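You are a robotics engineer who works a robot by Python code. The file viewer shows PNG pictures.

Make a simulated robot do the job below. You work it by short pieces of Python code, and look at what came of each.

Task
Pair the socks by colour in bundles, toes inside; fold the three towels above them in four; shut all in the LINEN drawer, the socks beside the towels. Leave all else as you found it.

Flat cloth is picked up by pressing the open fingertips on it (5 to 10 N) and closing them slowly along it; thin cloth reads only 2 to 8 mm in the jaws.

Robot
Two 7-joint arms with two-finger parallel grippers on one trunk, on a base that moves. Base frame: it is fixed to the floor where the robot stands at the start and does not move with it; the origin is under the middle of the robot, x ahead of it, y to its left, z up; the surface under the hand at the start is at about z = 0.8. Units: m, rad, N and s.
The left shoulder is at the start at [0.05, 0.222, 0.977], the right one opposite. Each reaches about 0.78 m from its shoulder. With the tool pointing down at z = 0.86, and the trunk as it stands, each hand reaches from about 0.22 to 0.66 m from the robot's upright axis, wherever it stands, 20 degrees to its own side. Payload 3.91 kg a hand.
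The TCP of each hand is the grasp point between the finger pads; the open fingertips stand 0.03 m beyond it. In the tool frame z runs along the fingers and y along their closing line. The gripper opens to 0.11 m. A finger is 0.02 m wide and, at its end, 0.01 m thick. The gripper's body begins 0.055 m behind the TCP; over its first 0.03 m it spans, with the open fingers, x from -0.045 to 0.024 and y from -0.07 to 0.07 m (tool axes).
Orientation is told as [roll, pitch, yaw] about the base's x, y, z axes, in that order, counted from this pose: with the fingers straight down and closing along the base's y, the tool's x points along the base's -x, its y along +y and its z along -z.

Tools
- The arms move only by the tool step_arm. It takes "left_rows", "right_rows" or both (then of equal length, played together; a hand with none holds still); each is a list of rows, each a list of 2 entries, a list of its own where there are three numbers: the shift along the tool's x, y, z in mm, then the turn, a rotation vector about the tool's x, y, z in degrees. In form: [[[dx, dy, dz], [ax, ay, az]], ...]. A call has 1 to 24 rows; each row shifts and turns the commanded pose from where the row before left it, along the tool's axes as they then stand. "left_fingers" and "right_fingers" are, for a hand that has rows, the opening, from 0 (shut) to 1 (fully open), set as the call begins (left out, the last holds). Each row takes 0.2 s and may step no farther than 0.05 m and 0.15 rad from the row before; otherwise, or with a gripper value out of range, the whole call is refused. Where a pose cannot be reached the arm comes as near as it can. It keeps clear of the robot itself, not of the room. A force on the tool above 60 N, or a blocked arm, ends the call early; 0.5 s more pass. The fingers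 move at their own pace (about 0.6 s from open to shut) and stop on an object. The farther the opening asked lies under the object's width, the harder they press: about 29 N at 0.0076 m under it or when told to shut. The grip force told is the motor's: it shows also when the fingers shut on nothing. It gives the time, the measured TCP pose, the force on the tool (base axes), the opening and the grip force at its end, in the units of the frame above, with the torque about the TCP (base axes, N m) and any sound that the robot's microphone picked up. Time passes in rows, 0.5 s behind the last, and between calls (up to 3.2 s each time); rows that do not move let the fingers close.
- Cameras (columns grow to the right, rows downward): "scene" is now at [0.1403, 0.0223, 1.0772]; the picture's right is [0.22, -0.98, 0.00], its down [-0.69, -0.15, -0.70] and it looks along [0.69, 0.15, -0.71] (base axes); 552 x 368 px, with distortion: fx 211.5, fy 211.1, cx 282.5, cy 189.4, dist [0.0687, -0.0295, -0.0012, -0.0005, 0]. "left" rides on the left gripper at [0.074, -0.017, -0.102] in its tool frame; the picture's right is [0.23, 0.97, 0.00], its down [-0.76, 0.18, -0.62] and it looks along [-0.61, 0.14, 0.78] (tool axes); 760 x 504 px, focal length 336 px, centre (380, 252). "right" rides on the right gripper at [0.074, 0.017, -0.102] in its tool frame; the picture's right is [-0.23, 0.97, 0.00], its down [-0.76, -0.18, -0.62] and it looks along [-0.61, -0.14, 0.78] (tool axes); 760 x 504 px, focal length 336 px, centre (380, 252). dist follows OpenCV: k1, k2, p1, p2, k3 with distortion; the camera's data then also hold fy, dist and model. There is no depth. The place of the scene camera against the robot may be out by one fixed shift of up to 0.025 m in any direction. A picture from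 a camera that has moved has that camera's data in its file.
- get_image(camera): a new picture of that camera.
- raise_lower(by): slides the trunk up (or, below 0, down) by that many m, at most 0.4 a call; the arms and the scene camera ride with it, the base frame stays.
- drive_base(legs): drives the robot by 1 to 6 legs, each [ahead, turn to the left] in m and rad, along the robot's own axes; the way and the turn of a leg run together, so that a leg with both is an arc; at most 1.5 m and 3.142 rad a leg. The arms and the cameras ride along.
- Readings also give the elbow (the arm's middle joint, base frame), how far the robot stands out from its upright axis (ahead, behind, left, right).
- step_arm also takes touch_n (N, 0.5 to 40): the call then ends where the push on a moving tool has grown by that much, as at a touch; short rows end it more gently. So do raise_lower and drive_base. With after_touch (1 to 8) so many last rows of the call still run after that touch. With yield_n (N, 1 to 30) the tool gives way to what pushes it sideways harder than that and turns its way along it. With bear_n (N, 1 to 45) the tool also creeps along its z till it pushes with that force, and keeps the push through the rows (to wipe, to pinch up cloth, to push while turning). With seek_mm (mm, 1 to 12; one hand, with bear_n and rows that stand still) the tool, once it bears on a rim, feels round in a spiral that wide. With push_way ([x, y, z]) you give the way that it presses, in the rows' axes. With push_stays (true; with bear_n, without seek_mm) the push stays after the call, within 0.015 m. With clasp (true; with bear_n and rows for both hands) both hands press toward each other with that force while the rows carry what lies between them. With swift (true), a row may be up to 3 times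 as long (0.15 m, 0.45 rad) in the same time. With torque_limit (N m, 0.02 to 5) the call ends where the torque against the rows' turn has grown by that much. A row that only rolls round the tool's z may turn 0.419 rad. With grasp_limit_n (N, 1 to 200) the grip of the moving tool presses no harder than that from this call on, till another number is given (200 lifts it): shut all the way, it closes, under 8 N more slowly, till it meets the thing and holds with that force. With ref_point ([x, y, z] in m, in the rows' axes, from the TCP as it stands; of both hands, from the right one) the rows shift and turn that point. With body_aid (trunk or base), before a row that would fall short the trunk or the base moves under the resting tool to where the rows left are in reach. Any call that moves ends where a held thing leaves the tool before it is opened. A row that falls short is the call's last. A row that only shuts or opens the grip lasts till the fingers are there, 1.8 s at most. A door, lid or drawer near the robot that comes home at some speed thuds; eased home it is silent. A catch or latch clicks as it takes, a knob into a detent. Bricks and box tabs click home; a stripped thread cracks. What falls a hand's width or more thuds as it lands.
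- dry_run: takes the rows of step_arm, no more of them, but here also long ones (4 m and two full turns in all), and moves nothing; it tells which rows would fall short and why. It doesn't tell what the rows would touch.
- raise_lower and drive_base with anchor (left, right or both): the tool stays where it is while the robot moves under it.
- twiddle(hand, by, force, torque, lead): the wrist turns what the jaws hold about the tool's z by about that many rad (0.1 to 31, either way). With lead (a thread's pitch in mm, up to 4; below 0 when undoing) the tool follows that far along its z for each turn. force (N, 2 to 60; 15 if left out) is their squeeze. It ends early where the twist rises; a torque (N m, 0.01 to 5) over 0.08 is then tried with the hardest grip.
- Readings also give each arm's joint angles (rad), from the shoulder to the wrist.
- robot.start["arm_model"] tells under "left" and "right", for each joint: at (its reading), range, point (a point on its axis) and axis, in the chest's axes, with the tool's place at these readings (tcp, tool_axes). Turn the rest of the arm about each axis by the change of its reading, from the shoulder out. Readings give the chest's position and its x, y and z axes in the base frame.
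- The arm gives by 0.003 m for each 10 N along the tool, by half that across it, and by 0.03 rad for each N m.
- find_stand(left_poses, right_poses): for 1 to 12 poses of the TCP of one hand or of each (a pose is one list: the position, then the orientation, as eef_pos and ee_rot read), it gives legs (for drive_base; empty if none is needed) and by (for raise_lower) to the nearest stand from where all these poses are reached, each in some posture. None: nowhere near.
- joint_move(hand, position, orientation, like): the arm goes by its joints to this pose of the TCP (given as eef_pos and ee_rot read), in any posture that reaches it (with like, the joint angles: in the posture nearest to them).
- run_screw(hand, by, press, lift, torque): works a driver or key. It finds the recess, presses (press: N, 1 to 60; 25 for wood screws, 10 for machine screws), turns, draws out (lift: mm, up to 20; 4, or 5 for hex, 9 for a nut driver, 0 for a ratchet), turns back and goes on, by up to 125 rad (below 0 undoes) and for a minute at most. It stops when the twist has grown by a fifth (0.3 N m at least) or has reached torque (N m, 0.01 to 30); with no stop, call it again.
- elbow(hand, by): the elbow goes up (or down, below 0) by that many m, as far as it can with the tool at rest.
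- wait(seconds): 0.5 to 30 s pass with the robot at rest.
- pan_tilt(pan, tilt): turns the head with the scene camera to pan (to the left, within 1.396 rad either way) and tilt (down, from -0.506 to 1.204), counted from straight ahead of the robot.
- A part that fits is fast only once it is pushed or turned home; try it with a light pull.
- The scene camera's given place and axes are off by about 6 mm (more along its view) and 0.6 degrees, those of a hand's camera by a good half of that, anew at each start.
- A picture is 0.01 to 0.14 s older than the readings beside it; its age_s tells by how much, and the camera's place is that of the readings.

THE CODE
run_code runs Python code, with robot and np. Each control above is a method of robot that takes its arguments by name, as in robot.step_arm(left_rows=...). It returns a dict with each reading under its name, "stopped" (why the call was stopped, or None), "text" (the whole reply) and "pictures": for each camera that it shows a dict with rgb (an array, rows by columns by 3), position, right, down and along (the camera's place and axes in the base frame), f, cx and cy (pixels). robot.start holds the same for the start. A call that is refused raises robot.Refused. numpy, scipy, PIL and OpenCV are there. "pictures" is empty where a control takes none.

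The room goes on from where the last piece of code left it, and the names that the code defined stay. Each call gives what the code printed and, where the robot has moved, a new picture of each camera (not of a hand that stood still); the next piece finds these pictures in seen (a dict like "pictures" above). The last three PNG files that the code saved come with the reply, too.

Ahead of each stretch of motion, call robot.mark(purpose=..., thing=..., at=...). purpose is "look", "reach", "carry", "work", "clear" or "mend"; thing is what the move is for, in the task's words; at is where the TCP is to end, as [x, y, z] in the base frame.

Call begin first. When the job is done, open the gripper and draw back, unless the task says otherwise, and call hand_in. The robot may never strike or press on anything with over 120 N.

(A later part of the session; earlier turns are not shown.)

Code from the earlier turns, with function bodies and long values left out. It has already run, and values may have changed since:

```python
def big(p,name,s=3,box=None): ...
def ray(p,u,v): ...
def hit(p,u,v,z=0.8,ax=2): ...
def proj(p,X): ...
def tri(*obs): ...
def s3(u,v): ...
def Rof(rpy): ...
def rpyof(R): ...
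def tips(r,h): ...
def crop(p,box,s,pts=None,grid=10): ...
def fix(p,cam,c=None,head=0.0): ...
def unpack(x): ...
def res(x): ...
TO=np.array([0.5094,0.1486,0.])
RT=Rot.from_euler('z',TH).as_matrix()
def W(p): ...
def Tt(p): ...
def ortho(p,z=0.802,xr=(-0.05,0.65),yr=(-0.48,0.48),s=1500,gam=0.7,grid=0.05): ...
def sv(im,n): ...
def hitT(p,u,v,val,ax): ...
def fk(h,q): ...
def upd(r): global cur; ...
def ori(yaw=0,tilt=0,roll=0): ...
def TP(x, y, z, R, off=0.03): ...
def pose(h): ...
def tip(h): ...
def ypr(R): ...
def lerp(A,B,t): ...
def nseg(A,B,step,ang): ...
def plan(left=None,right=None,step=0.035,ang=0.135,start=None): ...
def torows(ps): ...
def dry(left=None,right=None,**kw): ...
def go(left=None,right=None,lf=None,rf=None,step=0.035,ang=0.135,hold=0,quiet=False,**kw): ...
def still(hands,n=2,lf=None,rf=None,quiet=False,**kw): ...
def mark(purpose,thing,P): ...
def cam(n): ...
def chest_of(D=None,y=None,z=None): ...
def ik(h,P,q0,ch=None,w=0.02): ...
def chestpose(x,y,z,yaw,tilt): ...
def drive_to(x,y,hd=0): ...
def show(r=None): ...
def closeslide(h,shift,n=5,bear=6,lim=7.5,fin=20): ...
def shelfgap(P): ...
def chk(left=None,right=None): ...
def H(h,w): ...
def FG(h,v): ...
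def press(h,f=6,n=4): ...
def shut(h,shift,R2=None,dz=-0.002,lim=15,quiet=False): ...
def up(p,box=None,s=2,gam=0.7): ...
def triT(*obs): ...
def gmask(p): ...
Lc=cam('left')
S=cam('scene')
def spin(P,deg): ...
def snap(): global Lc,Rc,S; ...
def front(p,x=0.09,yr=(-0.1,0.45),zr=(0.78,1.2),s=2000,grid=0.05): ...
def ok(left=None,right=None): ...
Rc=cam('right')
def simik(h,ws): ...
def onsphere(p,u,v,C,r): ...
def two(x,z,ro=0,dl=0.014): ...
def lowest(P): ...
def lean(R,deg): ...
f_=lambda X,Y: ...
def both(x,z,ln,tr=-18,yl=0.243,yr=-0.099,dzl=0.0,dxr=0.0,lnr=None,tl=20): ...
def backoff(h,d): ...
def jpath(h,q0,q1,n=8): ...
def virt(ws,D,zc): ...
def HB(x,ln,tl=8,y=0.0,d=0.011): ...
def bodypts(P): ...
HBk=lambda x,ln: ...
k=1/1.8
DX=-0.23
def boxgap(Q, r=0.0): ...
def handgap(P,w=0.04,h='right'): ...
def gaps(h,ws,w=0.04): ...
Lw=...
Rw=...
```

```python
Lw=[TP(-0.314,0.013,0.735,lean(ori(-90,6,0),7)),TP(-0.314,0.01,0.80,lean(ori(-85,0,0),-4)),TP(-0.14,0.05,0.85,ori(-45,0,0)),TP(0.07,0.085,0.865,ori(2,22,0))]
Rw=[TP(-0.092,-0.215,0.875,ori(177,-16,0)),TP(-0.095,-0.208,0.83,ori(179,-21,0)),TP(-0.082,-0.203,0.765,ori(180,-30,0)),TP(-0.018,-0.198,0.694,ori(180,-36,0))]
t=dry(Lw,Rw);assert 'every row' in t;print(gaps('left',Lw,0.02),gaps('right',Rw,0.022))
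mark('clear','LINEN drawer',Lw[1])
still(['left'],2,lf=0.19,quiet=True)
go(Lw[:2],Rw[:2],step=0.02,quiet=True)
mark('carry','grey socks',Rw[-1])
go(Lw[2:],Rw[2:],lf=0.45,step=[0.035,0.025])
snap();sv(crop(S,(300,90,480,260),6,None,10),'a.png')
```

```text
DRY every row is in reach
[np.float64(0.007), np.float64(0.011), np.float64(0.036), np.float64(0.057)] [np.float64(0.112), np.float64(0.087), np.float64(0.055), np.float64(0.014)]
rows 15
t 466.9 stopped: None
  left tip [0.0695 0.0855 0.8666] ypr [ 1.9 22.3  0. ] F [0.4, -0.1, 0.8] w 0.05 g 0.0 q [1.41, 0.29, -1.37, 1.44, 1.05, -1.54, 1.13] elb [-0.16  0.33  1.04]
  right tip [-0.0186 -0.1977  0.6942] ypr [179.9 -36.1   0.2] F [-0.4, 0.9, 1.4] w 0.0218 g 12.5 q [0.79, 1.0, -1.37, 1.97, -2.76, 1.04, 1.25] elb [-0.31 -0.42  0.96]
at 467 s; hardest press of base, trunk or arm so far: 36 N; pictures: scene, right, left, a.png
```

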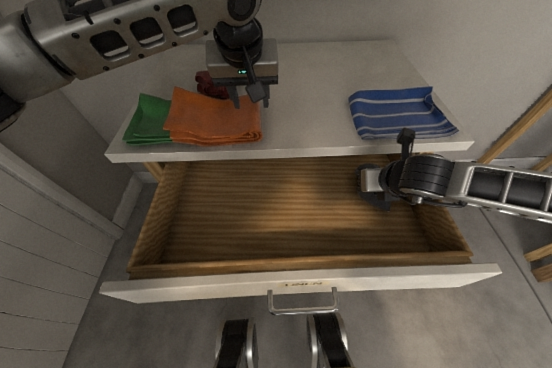

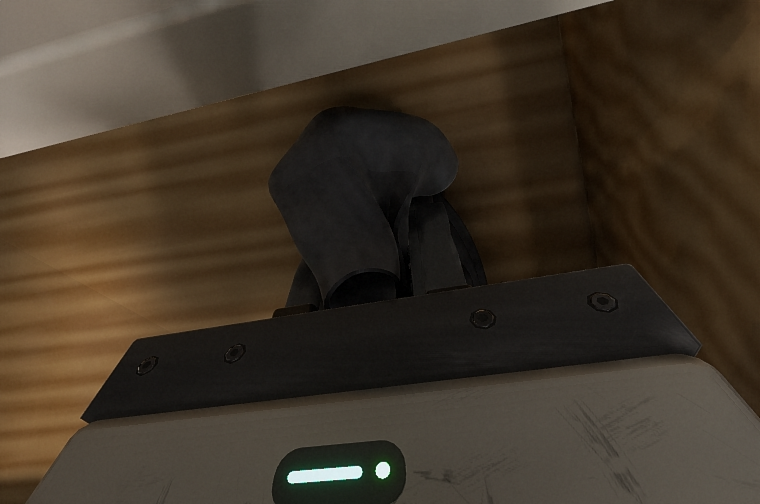

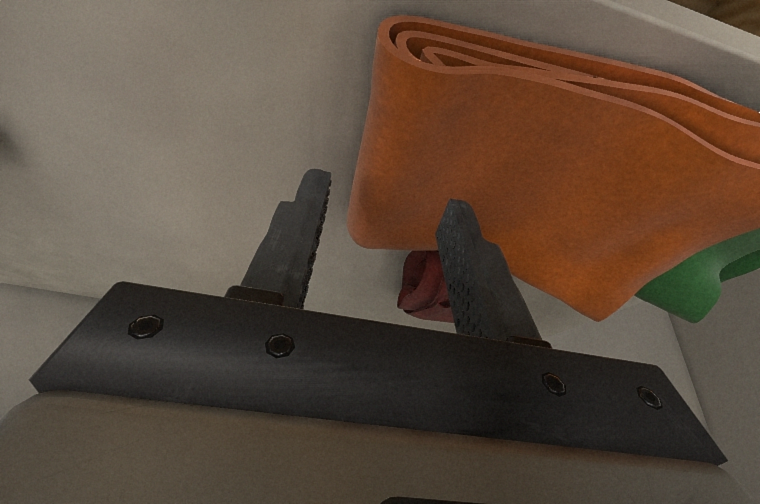

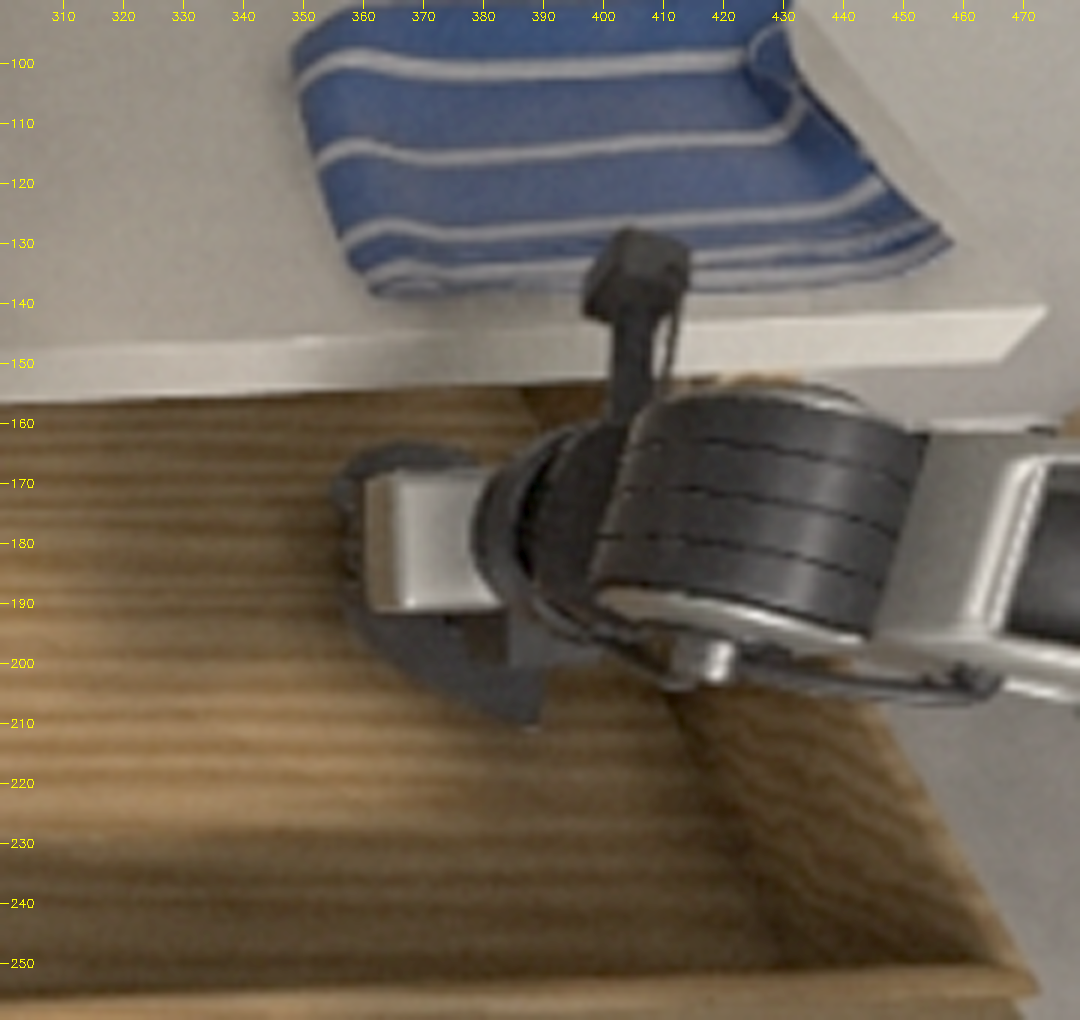

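```python
mark('clear','grey socks',TP(-0.085,-0.2,0.80,ori(180,-25,0)))
still(['right'],3,rf=0.78,grasp_limit_n=200)
snap();sv(crop(Rc,(200,20,560,300),3,None,20),'a.png')
```

```text
t 468.0 stopped: None
  left tip [0.0693 0.0856 0.8663] ypr [ 1.9 22.3  0. ] F [0.6, -0.2, 1.0] w 0.05 g 0.1 q [1.41, 0.29, -1.37, 1.45, 1.05, -1.54, 1.13] elb [-0.16  0.33  1.04]
  right tip [-0.0189 -0.1984  0.6944] ypr [179.9 -36.    0.2] F [0.4, 1.5, -0.4] w 0.0855 g 0.1 q [0.79, 1.0, -1.37, 1.97, -2.75, 1.04, 1.25] elb [-0.31 -0.42  0.96]
at 468 s; hardest press of base, trunk or arm so far: 36 N; pictures: scene, right, a.png
```

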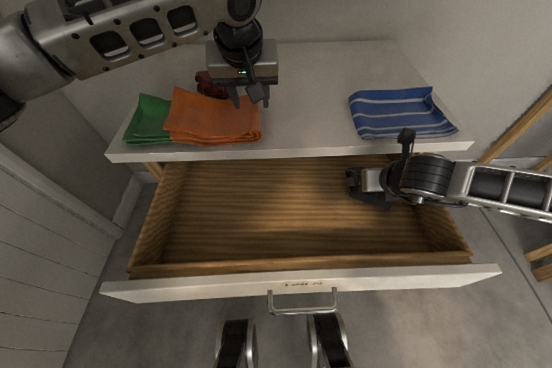

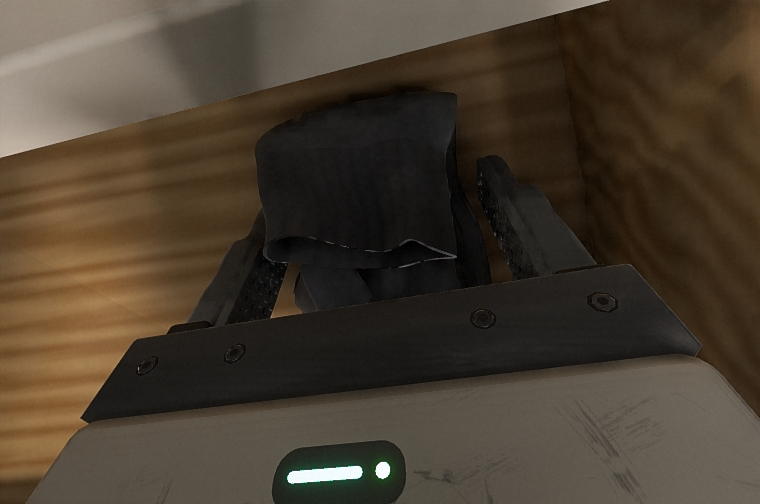

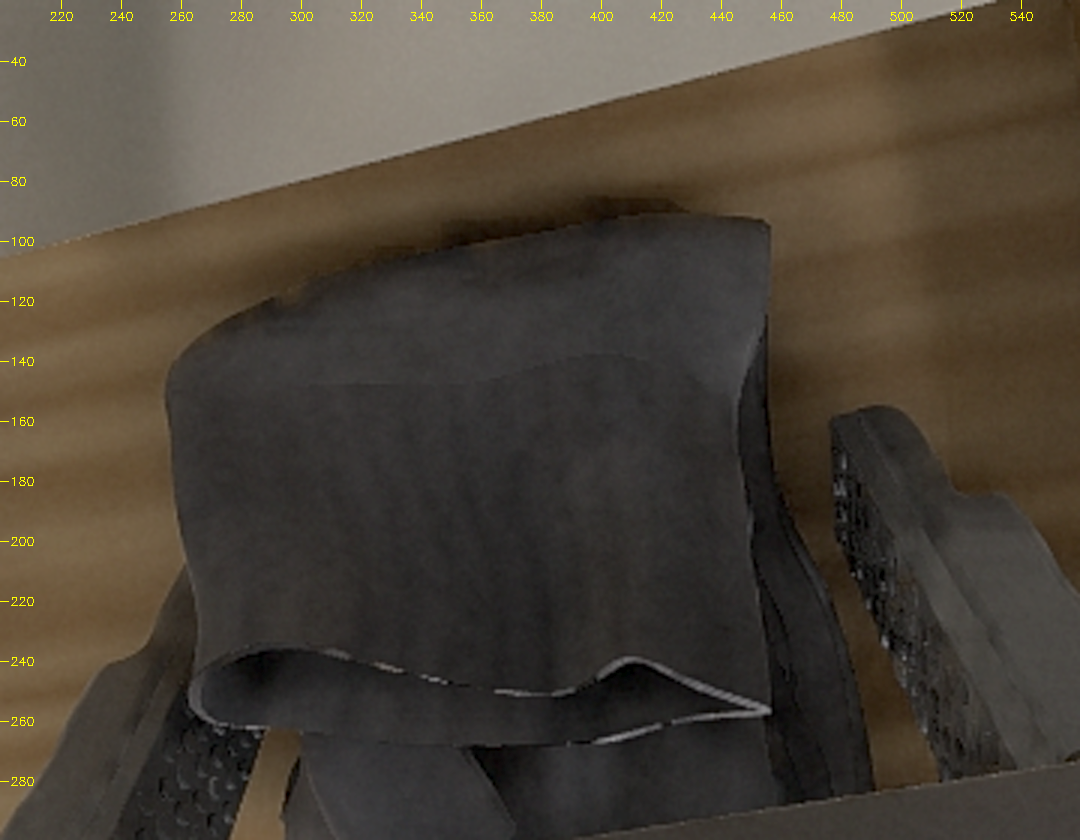

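```python
Rw=[TP(-0.052,-0.194,0.725,ori(180,-36,0)),TP(-0.078,-0.194,0.77,ori(180,-29,0)),TP(-0.06,-0.19,0.85,ori(180,-20,0))]
t=dry(None,Rw);assert 'every row' in t;print(gaps('right',Rw,0.086))
go(None,Rw,step=[0.012,0.02,0.03])
snap();sv(crop(Rc,(200,20,560,300),3,None,20),'a.png');sv(crop(S,(320,140,440,240),9,None,10),'b.png')
```

```text
DRY every row is in reach
[np.float64(0.016), np.float64(0.023), np.float64(0.041)]
rows 10
t 470.6 stopped: None
  left tip [0.0693 0.0855 0.8663] ypr [ 1.9 22.3 -0. ] F [0.9, 0.1, 0.8] w 0.05 g 0.0 q [1.41, 0.29, -1.37, 1.45, 1.05, -1.54, 1.13] elb [-0.16  0.33  1.04]
  right tip [-0.0598 -0.1903  0.8503] ypr [-179.9  -20.     0. ] F [0.3, 1.3, -0.1] w 0.0855 g 0.1 q [1.15, 1.06, -1.16, 2.18, -2.02, 1.54, 1.05] elb [-0.29 -0.43  1.02]
at 471 s; hardest press of base, trunk or arm so far: 36 N; pictures: scene, right, a.png, b.png
```

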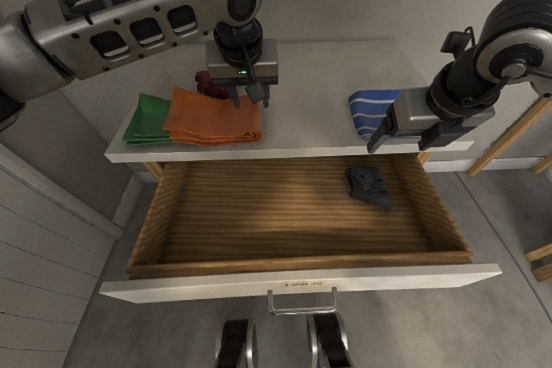

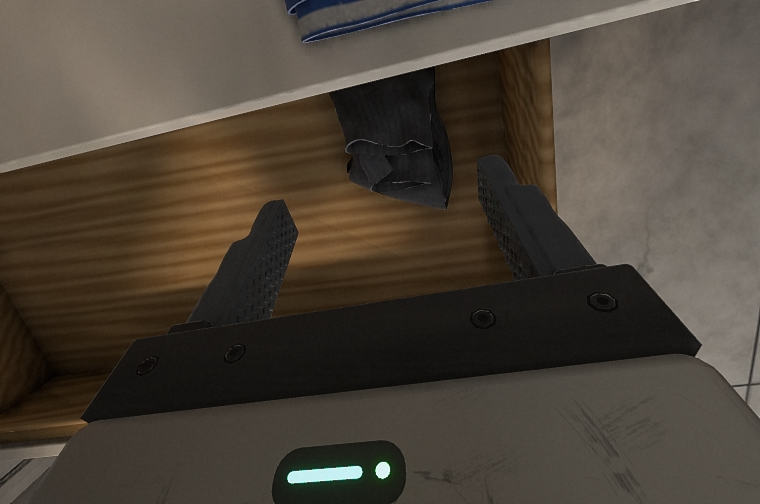

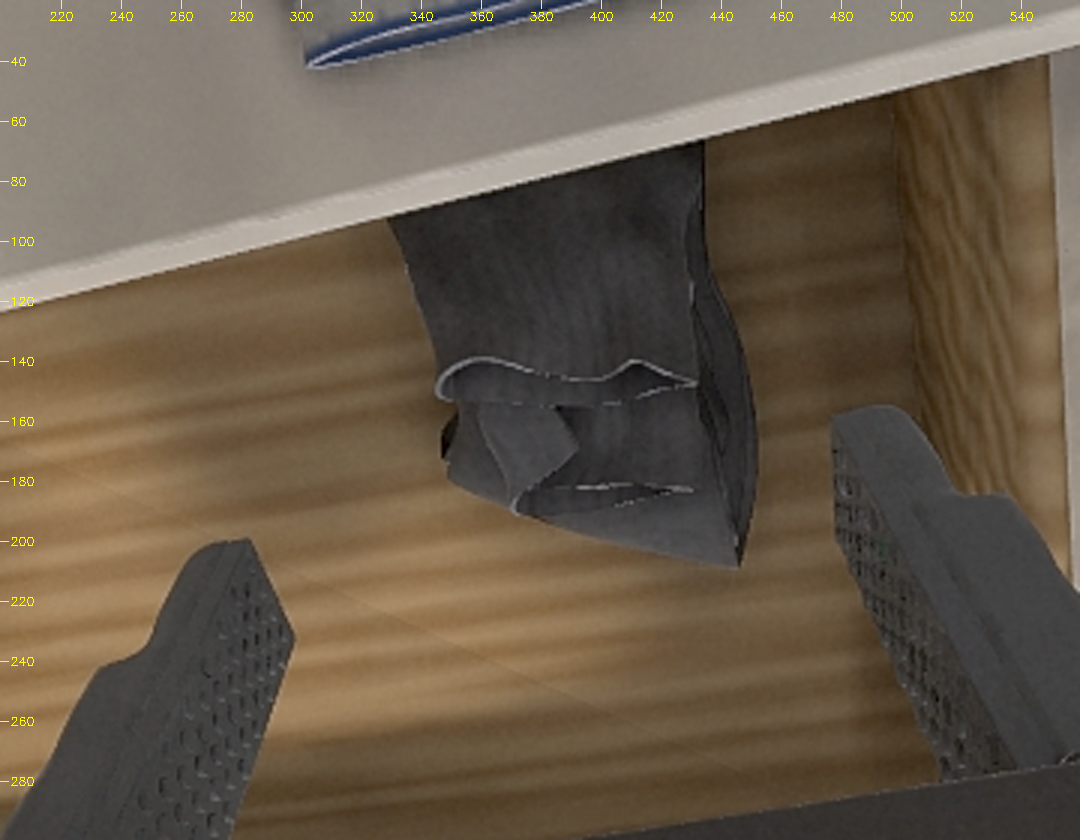

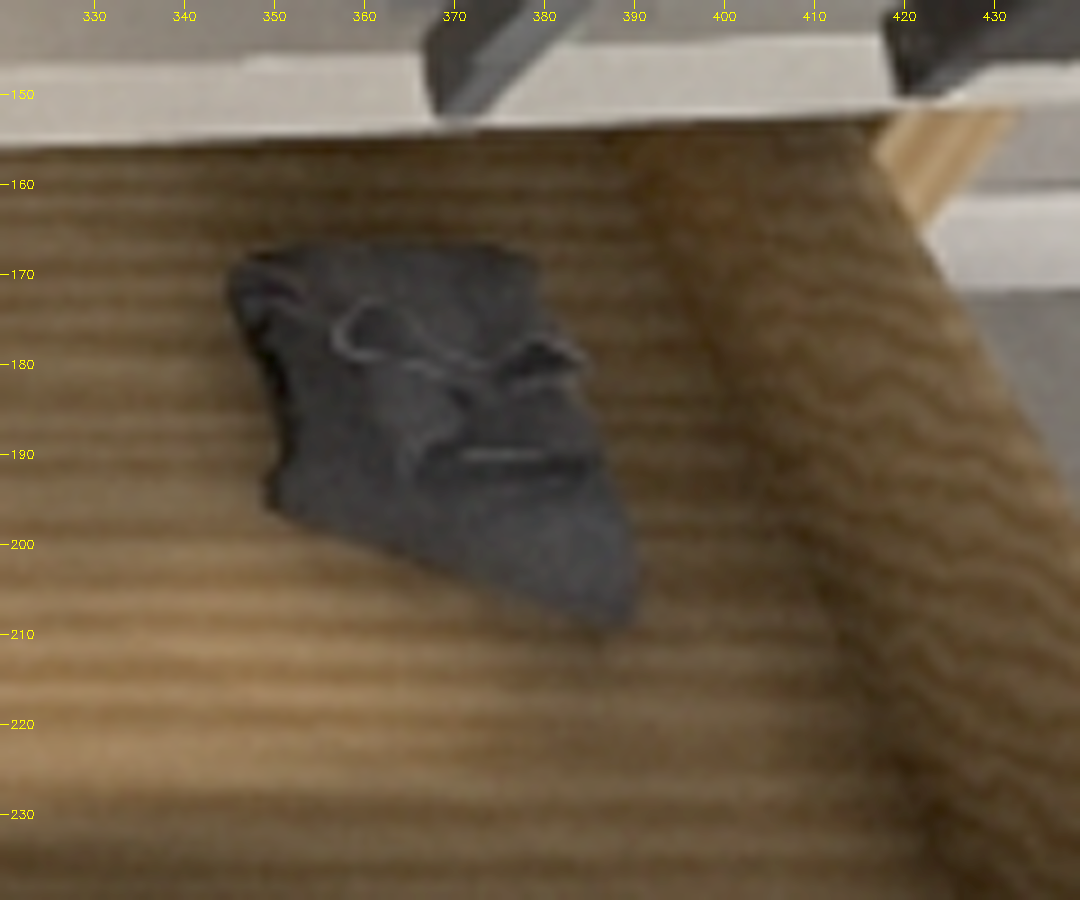

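```python
sv(crop(Lc,(320,0,640,340),3,None,20),'a.png');sv(ortho(Lc,0.813,(0.0,0.2),(0.02,0.32),3500,0.6,0.02),'b.png')
print([np.round(hitT(Lc,u,v,0.026,0),4) for u,v in((377,33),(405,16),(420,72),(470,68),(470,30))])
```

```text
[array([0.026 , 0.0666, 0.8199]), array([0.026 , 0.0771, 0.8007]), array([0.026 , 0.085 , 0.8367]), array([0.026 , 0.1061, 0.824 ]), array([0.026 , 0.1075, 0.7945])]
at 471 s; hardest press of base, trunk or arm so far: 36 N; pictures: a.png, b.png
```

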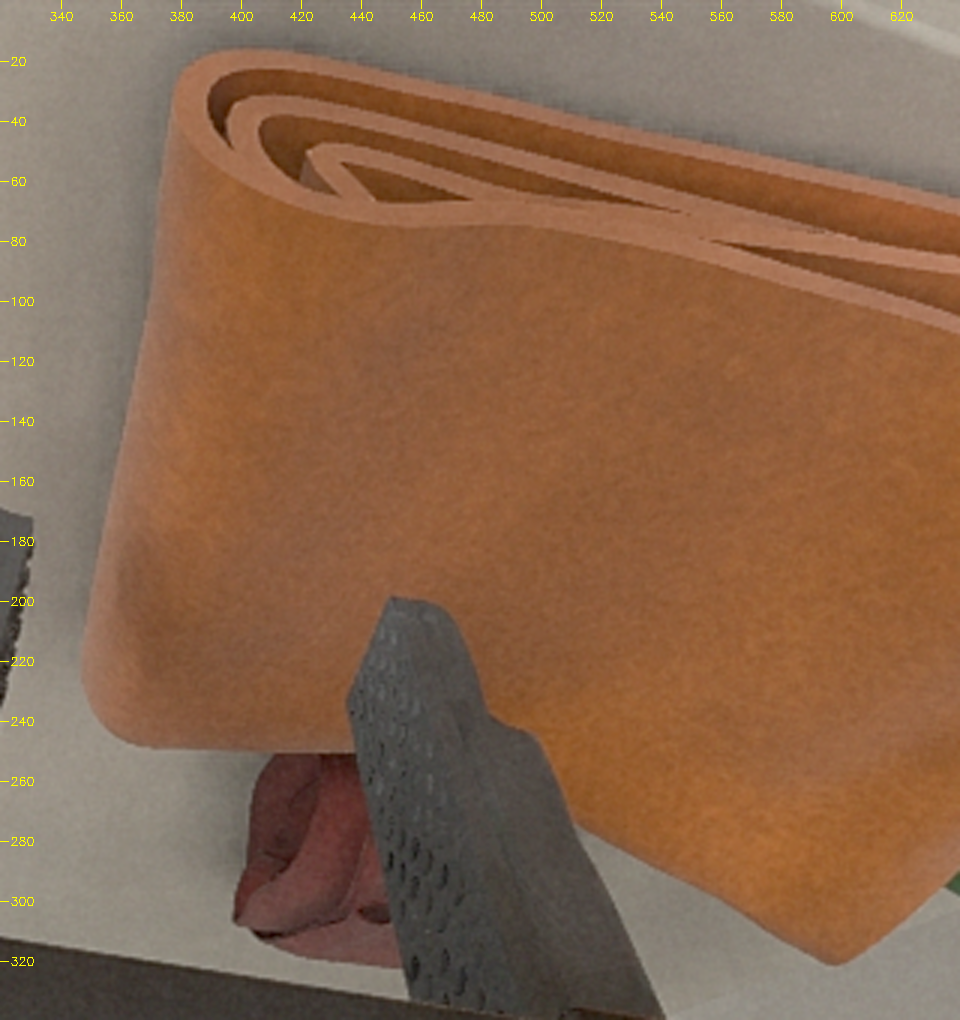

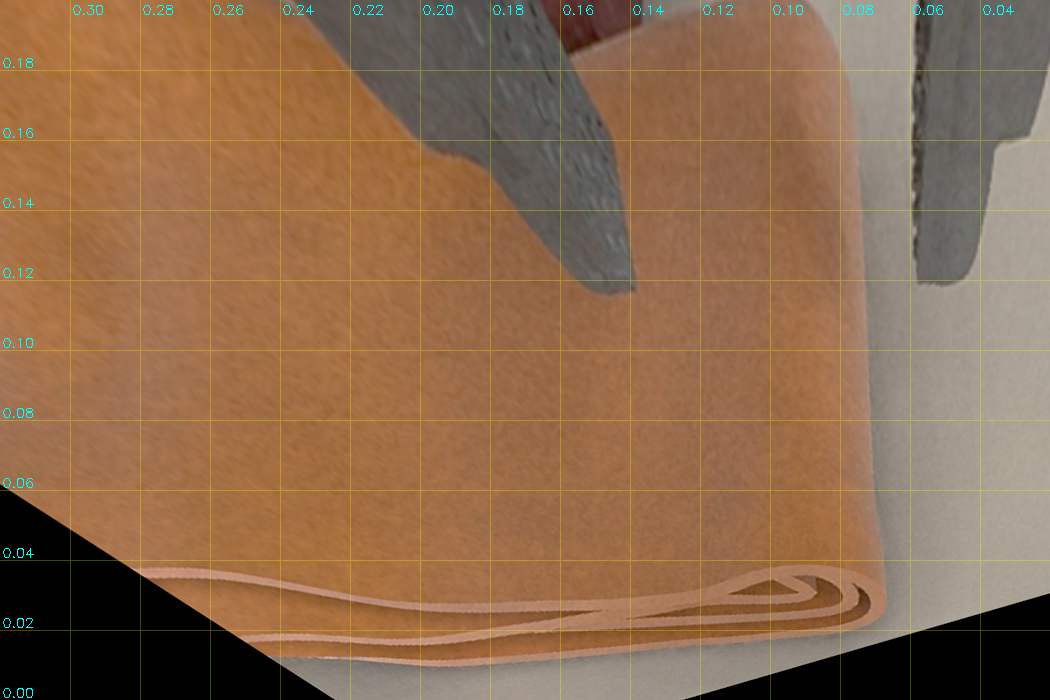

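```python
RP=ori(3,15,13);xg=0.099
ws=[TP(xg-0.008,0.089,0.84,RP),TP(xg,0.093,0.814,RP)]
end=[TP(xg,0.093,0.81,RP),TP(xg,0.108,0.81,ori(3,15,24))]
simik('left',ws+end);t=dry(ws+end,None);assert 'every row' in t
mark('reach','orange towel',ws[-1])
go(ws,None,lf=0.48,step=[0.02,0.01],quiet=True)
still(['left'],3,bear_n=7)
snap();sv(crop(Lc,(260,0,580,320),3,None,20),'a.png')
```

```text
left q [ 1.42 -0.09 -1.56  0.77  1.   -1.66  0.96] maxerr 0.0001 elb [-0.15  0.22  1.03] wrist [0.05 0.02 1.  ] wrist zmin 1.004
DRY every row is in reach
t 472.9 stopped: None
  left tip [0.0997 0.0944 0.8104] ypr [ 3.  14.9 13.1] F [0.2, -0.2, 2.0] w 0.0525 g 0.0 q [1.4, 0.03, -1.47, 0.93, 1.03, -1.58, 0.97] elb [-0.15  0.25  1.03]
  right tip [-0.0598 -0.1904  0.85  ] ypr [-179.9  -20.1    0. ] F [-0.5, 0.9, -0.9] w 0.0855 g 0.1 q [1.15, 1.06, -1.16, 2.18, -2.02, 1.54, 1.06] elb [-0.29 -0.43  1.02]
at 473 s; hardest press of base, trunk or arm so far: 36 N; pictures: scene, left, a.png
```

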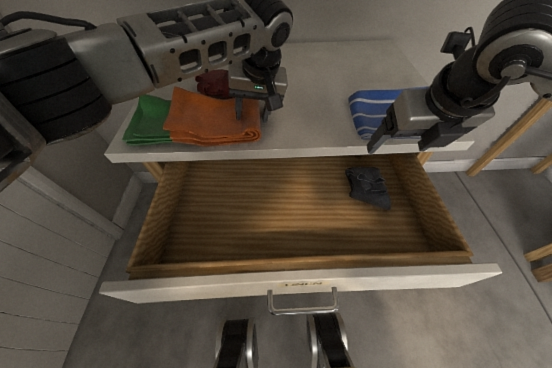

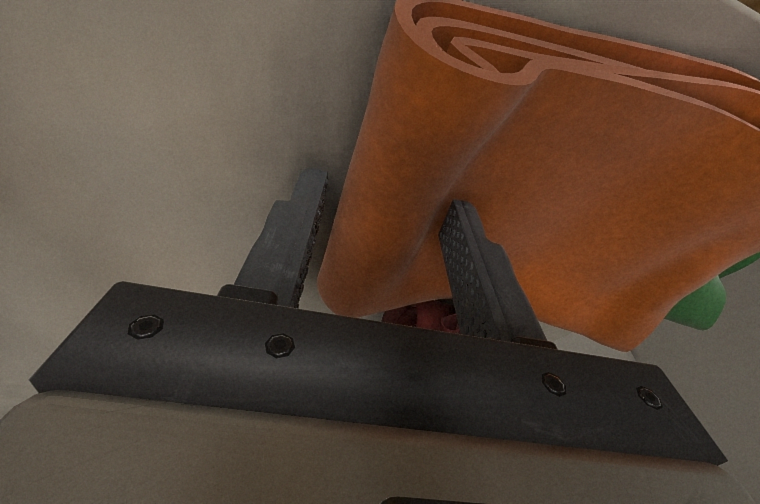

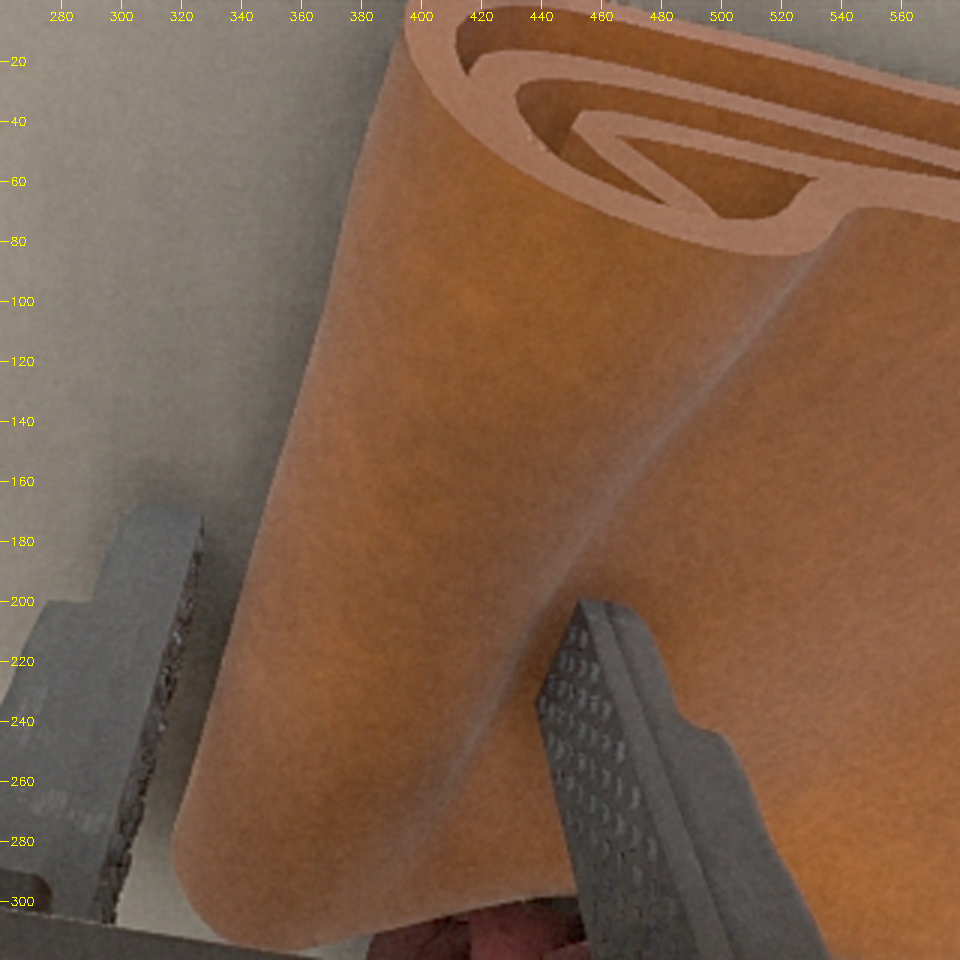

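```python
mark('work','orange towel',TP(0.1,0.108,0.809,ori(3,15,22)))
shut('left',[-0.0005,0.014],R2=ori(3,15,21),dz=-0.002,lim=22)
snap();sv(crop(Lc,(260,0,580,320),3,None,20),'a.png')
```

```text
rows 11
t 475.2 stopped: None
  left tip [0.0989 0.1068 0.811 ] ypr [ 3.2 15.  21. ] F [1.1, -2.4, 6.0] w 0.0126 g 20.4 q [1.41, -0.04, -1.52, 0.83, 0.99, -1.65, 0.97] elb [-0.15  0.23  1.03]
  right tip [-0.0601 -0.1905  0.8501] ypr [-179.9  -20.1    0. ] F [-0.4, 0.9, -0.9] w 0.0855 g 0.1 q [1.15, 1.06, -1.16, 2.18, -2.02, 1.54, 1.06] elb [-0.29 -0.43  1.02]
at 475 s; hardest press of base, trunk or arm so far: 36 N; pictures: scene, left, a.png
```

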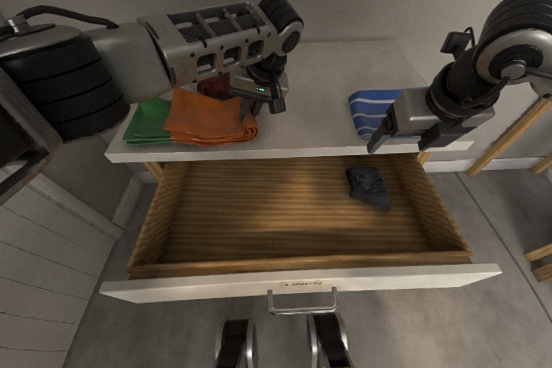

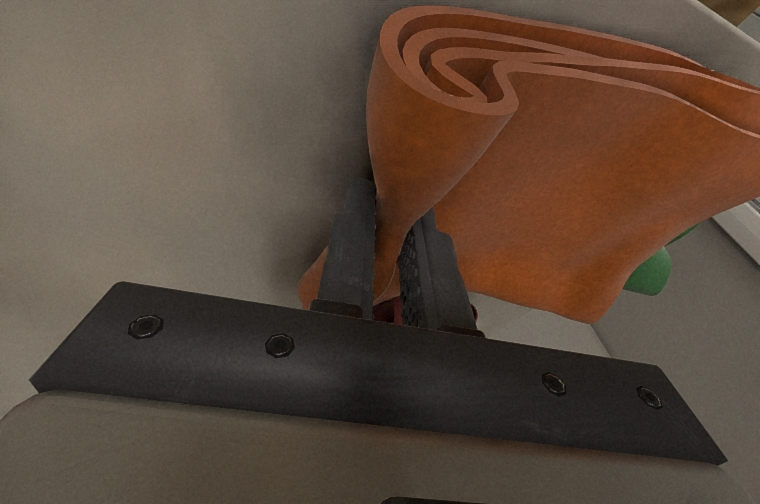

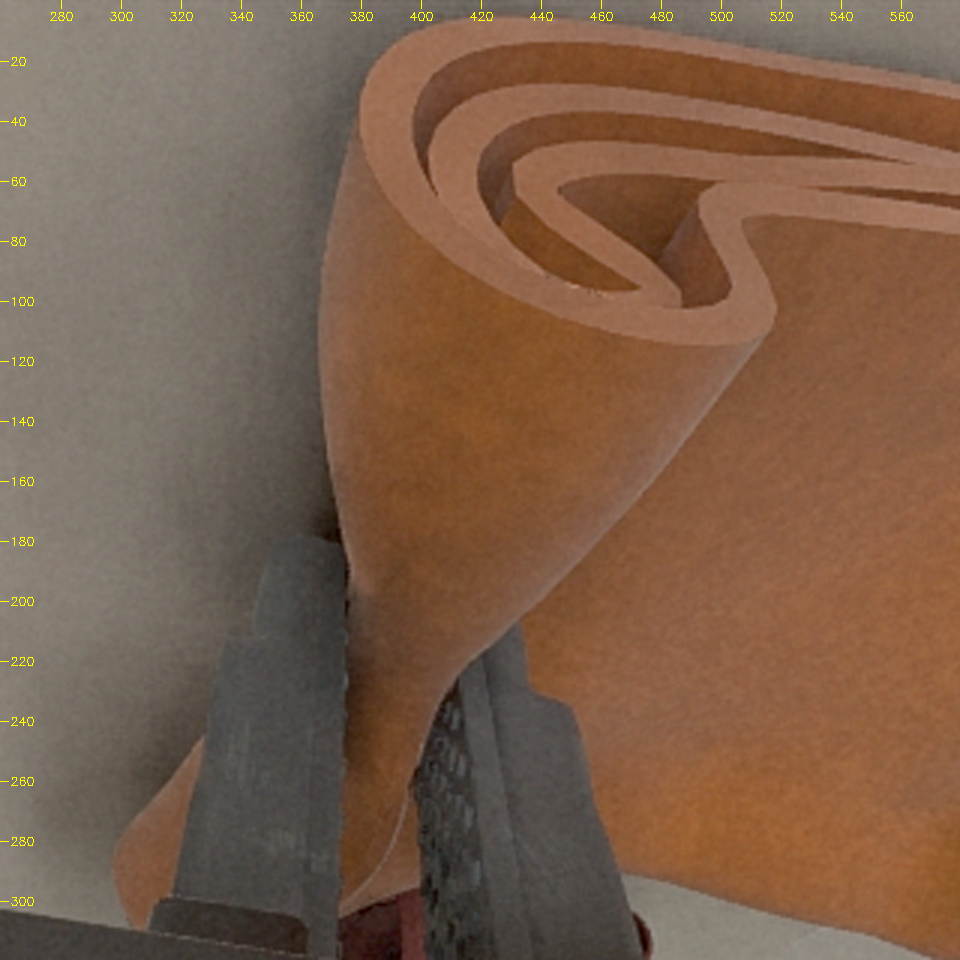

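```python
ws=[TP(0.098,0.135,0.865,ori(3,15,18)),TP(0.095,0.20,0.955,ori(2,15,6)),TP(0.09,0.235,1.02,ori(1,15,0)),TP(-0.03,0.245,1.015,ori(0,15,0)),TP(-0.10,0.248,0.97,ori(0,15,0)),TP(-0.102,0.25,0.875,ori(0,15,0))]
lay=[TP(-0.102,0.245,0.85,ori(0,15,2)),TP(-0.102,0.17,0.775,ori(0,15,15)),TP(-0.102,0.095,0.70,ori(0,15,26))]
simik('left',ws+lay);t=dry(ws+lay,None);assert 'every row' in t;print(gaps('left',ws+lay,0.014)[1:])
mark('carry','orange towel',lay[-1])
go(ws,None,lf=0,step=[0.02,0.022,0.022,0.025,0.02,0.016],grasp_limit_n=200)
snap();sv(crop(S,(60,40,300,280),4,None,20),'a.png')
```

```text
left q [ 1.07  0.13 -1.65  1.61  0.8  -1.9   1.56] maxerr 0.0 elb [-0.18  0.28  0.93] wrist [-0.15 -0.    0.89] wrist zmin 0.891
DRY every row is in reach
[np.float64(0.067), np.float64(0.157), np.float64(0.214), np.float64(0.195), np.float64(0.112), np.float64(0.09), np.float64(0.079), np.float64(0.005)]
rows 30
t 482.4 stopped: None
  left tip [-0.1007  0.2519  0.8703] ypr [-0.2 15.2 -0. ] F [-0.4, 0.4, 0.4] w 0.0118 g 18.6 q [1.41, 1.05, -1.37, 2.26, 1.3, -1.57, 1.18] elb [-0.28  0.51  1.06]
  right tip [-0.0597 -0.1904  0.85  ] ypr [-179.9  -20.1    0. ] F [-0.3, 0.6, 0.5] w 0.0855 g 0.0 q [1.17, 1.07, -1.19, 2.18, -2.02, 1.53, 1.06] elb [-0.29 -0.43  1.02]
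at 483 s; hardest press of base, trunk or arm so far: 36 N; pictures: scene, left, a.png
```

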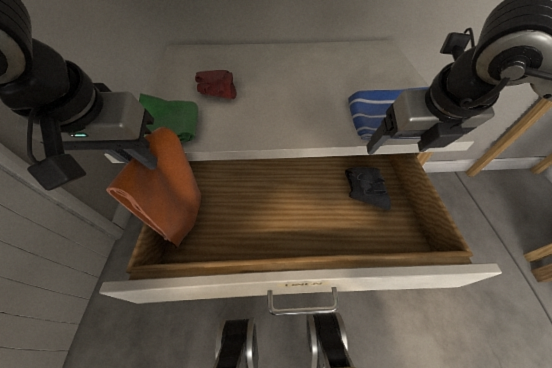

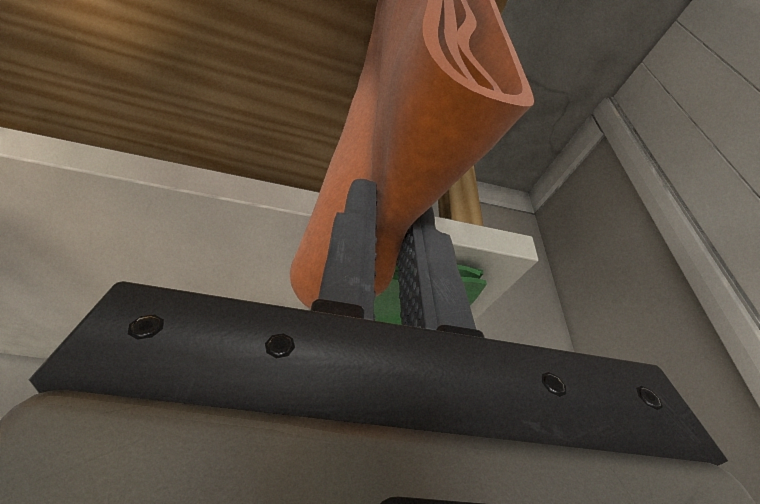

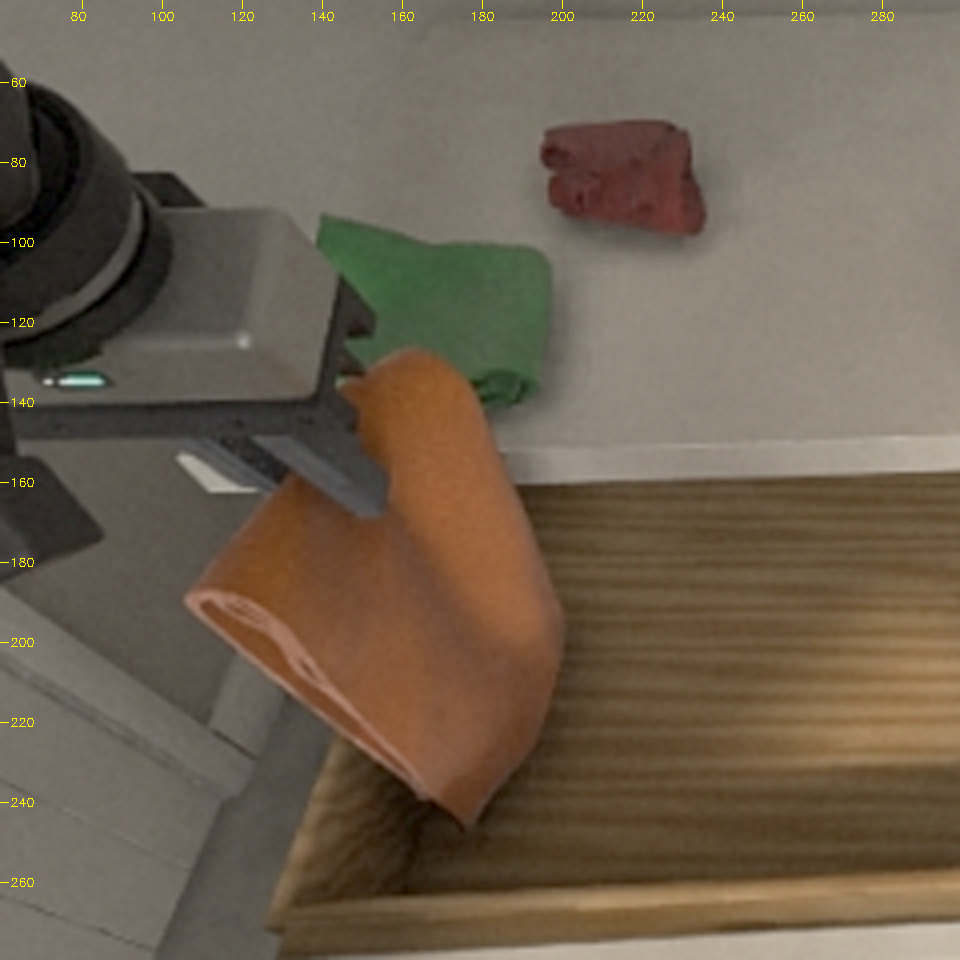

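```python
for uv in((176.5,246),(166,239),(200,197),(194,224)):
    print(uv,[np.round(hitT(S,*uv,z,2),3)[:2] for z in(0.68,0.70,0.72)])
print(triT((S,106,189),(Lc,533,100)))
sv(crop(Rc,(0,150,300,400),4,None,20),'a.png')
```

```text
(176.5, 246) [array([-0.169,  0.262]), array([-0.177,  0.252]), array([-0.185,  0.242])]
(166, 239) [array([-0.151,  0.289]), array([-0.16 ,  0.278]), array([-0.169,  0.267])]
(200, 197) [array([-0.041,  0.235]), array([-0.055,  0.227]), array([-0.068,  0.218])]
(194, 224) [array([-0.117,  0.235]), array([-0.128,  0.226]), array([-0.138,  0.218])]
(array([-0.1653,  0.2763,  0.8896]), [array([-1.3,  1. ]), array([-7.1,  4.8])])
at 483 s; hardest press of base, trunk or arm so far: 36 N; pictures: a.png
```

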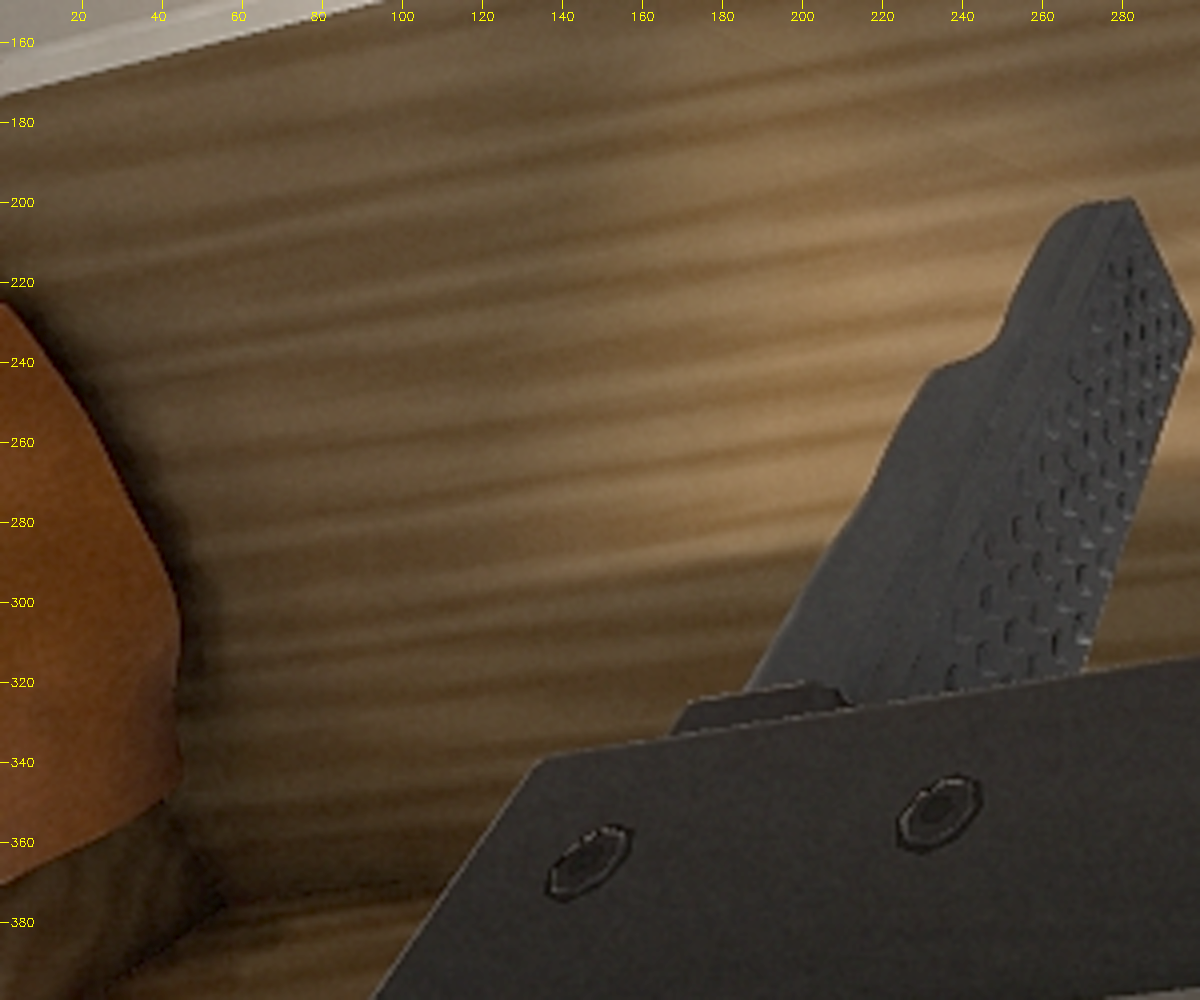

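```python
print(triT((S,176.5,246),(Rc,44,345)))
lay=[TP(-0.102,0.272,0.870,ori(0,15,2)),TP(-0.102,0.245,0.855,ori(0,15,6)),TP(-0.102,0.175,0.785,ori(0,15,16)),TP(-0.101,0.098,0.703,ori(0,13,26))]
t=dry(lay,None);assert 'every row' in t;print(gaps('left',lay,0.014))
go(lay,None,step=[0.008,0.010,0.015,0.015])
snap();sv(ortho(S,0.69,(-0.25,0.05),(-0.05,0.32),3000,0.6,0.02),'a.png')
```

```text
(array([-0.1752,  0.2547,  0.6951]), [array([0., 0.]), array([-0.1, -0. ])])
DRY every row is in reach
[np.float64(0.106), np.float64(0.095), np.float64(0.084), np.float64(0.013)]
rows 22
t 488.7 stopped: None
  left tip [-0.1017  0.0973  0.7037] ypr [ 0.1 12.8 26.2] F [1.2, 0.2, 1.8] w 0.0118 g 18.4 q [1.22, 0.11, -1.79, 1.6, 0.99, -1.8, 1.62] elb [-0.17  0.28  0.97]
  right tip [-0.0598 -0.1904  0.85  ] ypr [-179.9  -20.1    0. ] F [0.4, 0.5, 0.3] w 0.0855 g 0.1 q [1.17, 1.06, -1.19, 2.18, -2.02, 1.53, 1.06] elb [-0.29 -0.43  1.02]
at 489 s; hardest press of base, trunk or arm so far: 36 N; pictures: scene, left, a.png
```

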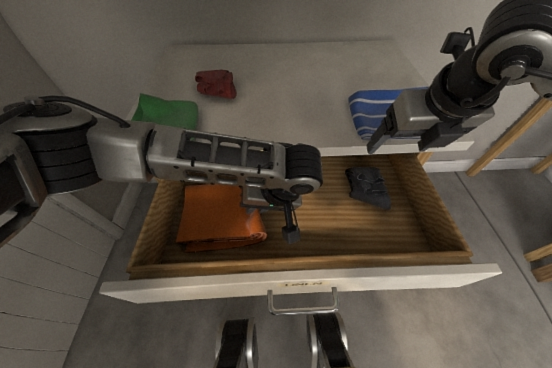

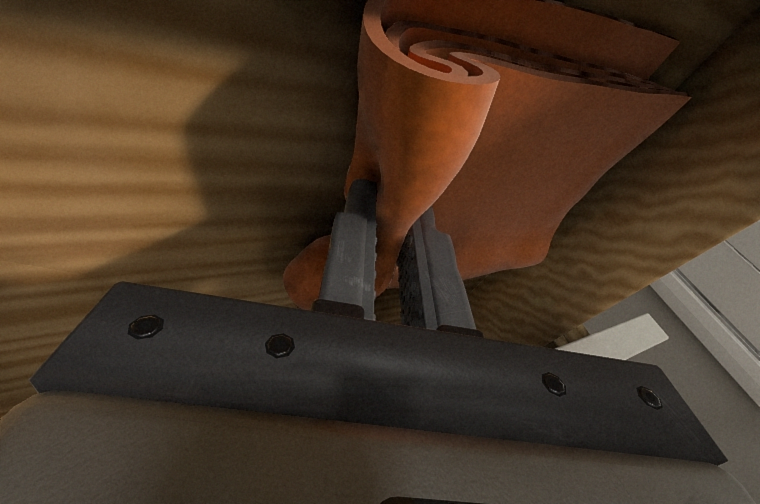

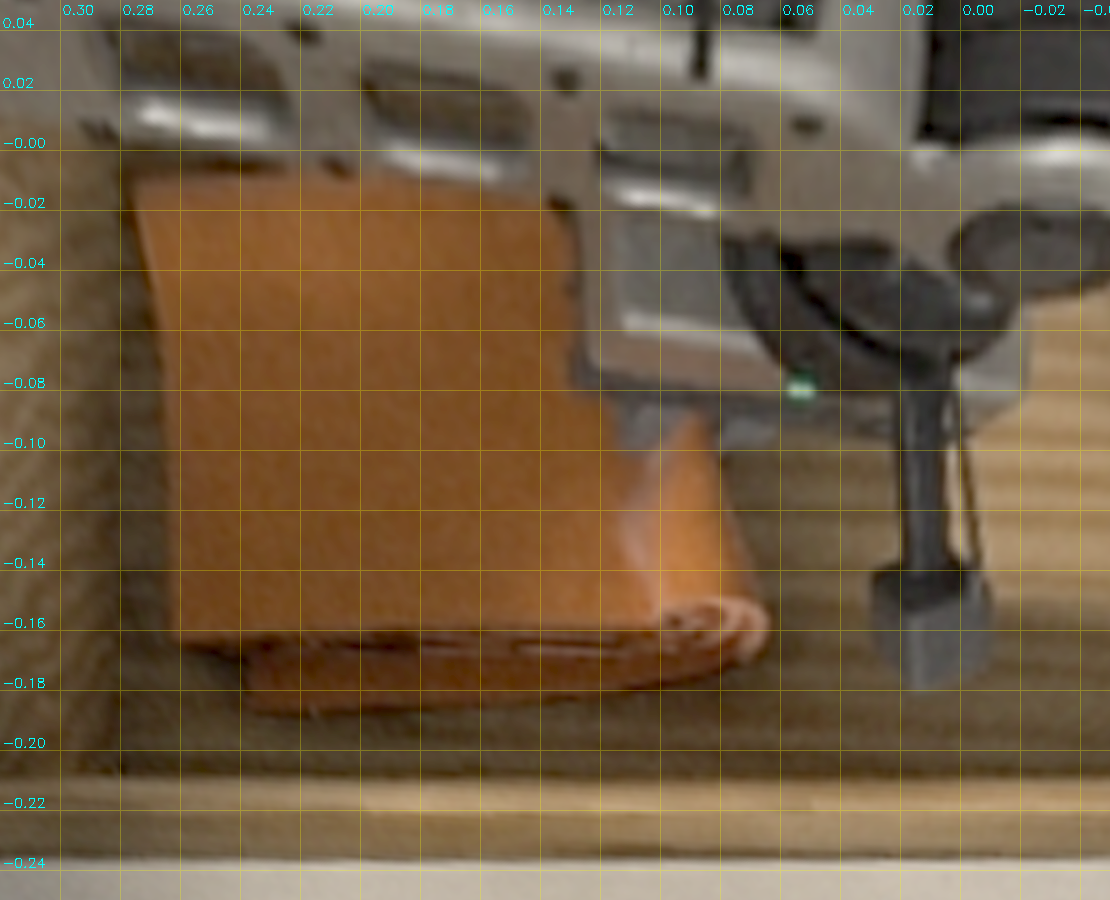

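```python
RE=ori(0,12,32)
wl=[TP(-0.101,0.080,0.702,RE)];wo=[TP(-0.101,0.05,0.722,RE),TP(-0.098,0.03,0.78,ori(0,12,24))]
t=dry(wl+wo,None);assert 'every row' in t;print(gaps('left',wl+wo,0.04))
go(wl,None,step=0.007,quiet=True)
mark('clear','orange towel',wo[-1])
still(['left'],2,lf=0.36,grasp_limit_n=200,quiet=True)
go(wo,None,step=[0.012,0.025])
snap();sv(ortho(S,0.69,(-0.25,0.05),(-0.05,0.32),3000,0.6,0.02),'a.png')
```

```text
DRY every row is in reach
[np.float64(0.01), np.float64(0.012), np.float64(0.03)]
rows 7
t 492.4 stopped: None
  left tip [-0.0983  0.0294  0.7809] ypr [ 0.1 12.3 23.7] F [-0.4, -0.2, -0.7] w 0.0396 g 0.0 q [1.46, -0.07, -1.79, 1.52, 1.29, -1.78, 1.66] elb [-0.15  0.22  1.04]
  right tip [-0.0597 -0.1904  0.85  ] ypr [-179.9  -20.1    0. ] F [0.7, 0.2, 0.4] w 0.0855 g 0.1 q [1.17, 1.07, -1.19, 2.18, -2.02, 1.53, 1.06] elb [-0.29 -0.43  1.02]
at 492 s; hardest press of base, trunk or arm so far: 36 N; pictures: scene, left, a.png
```

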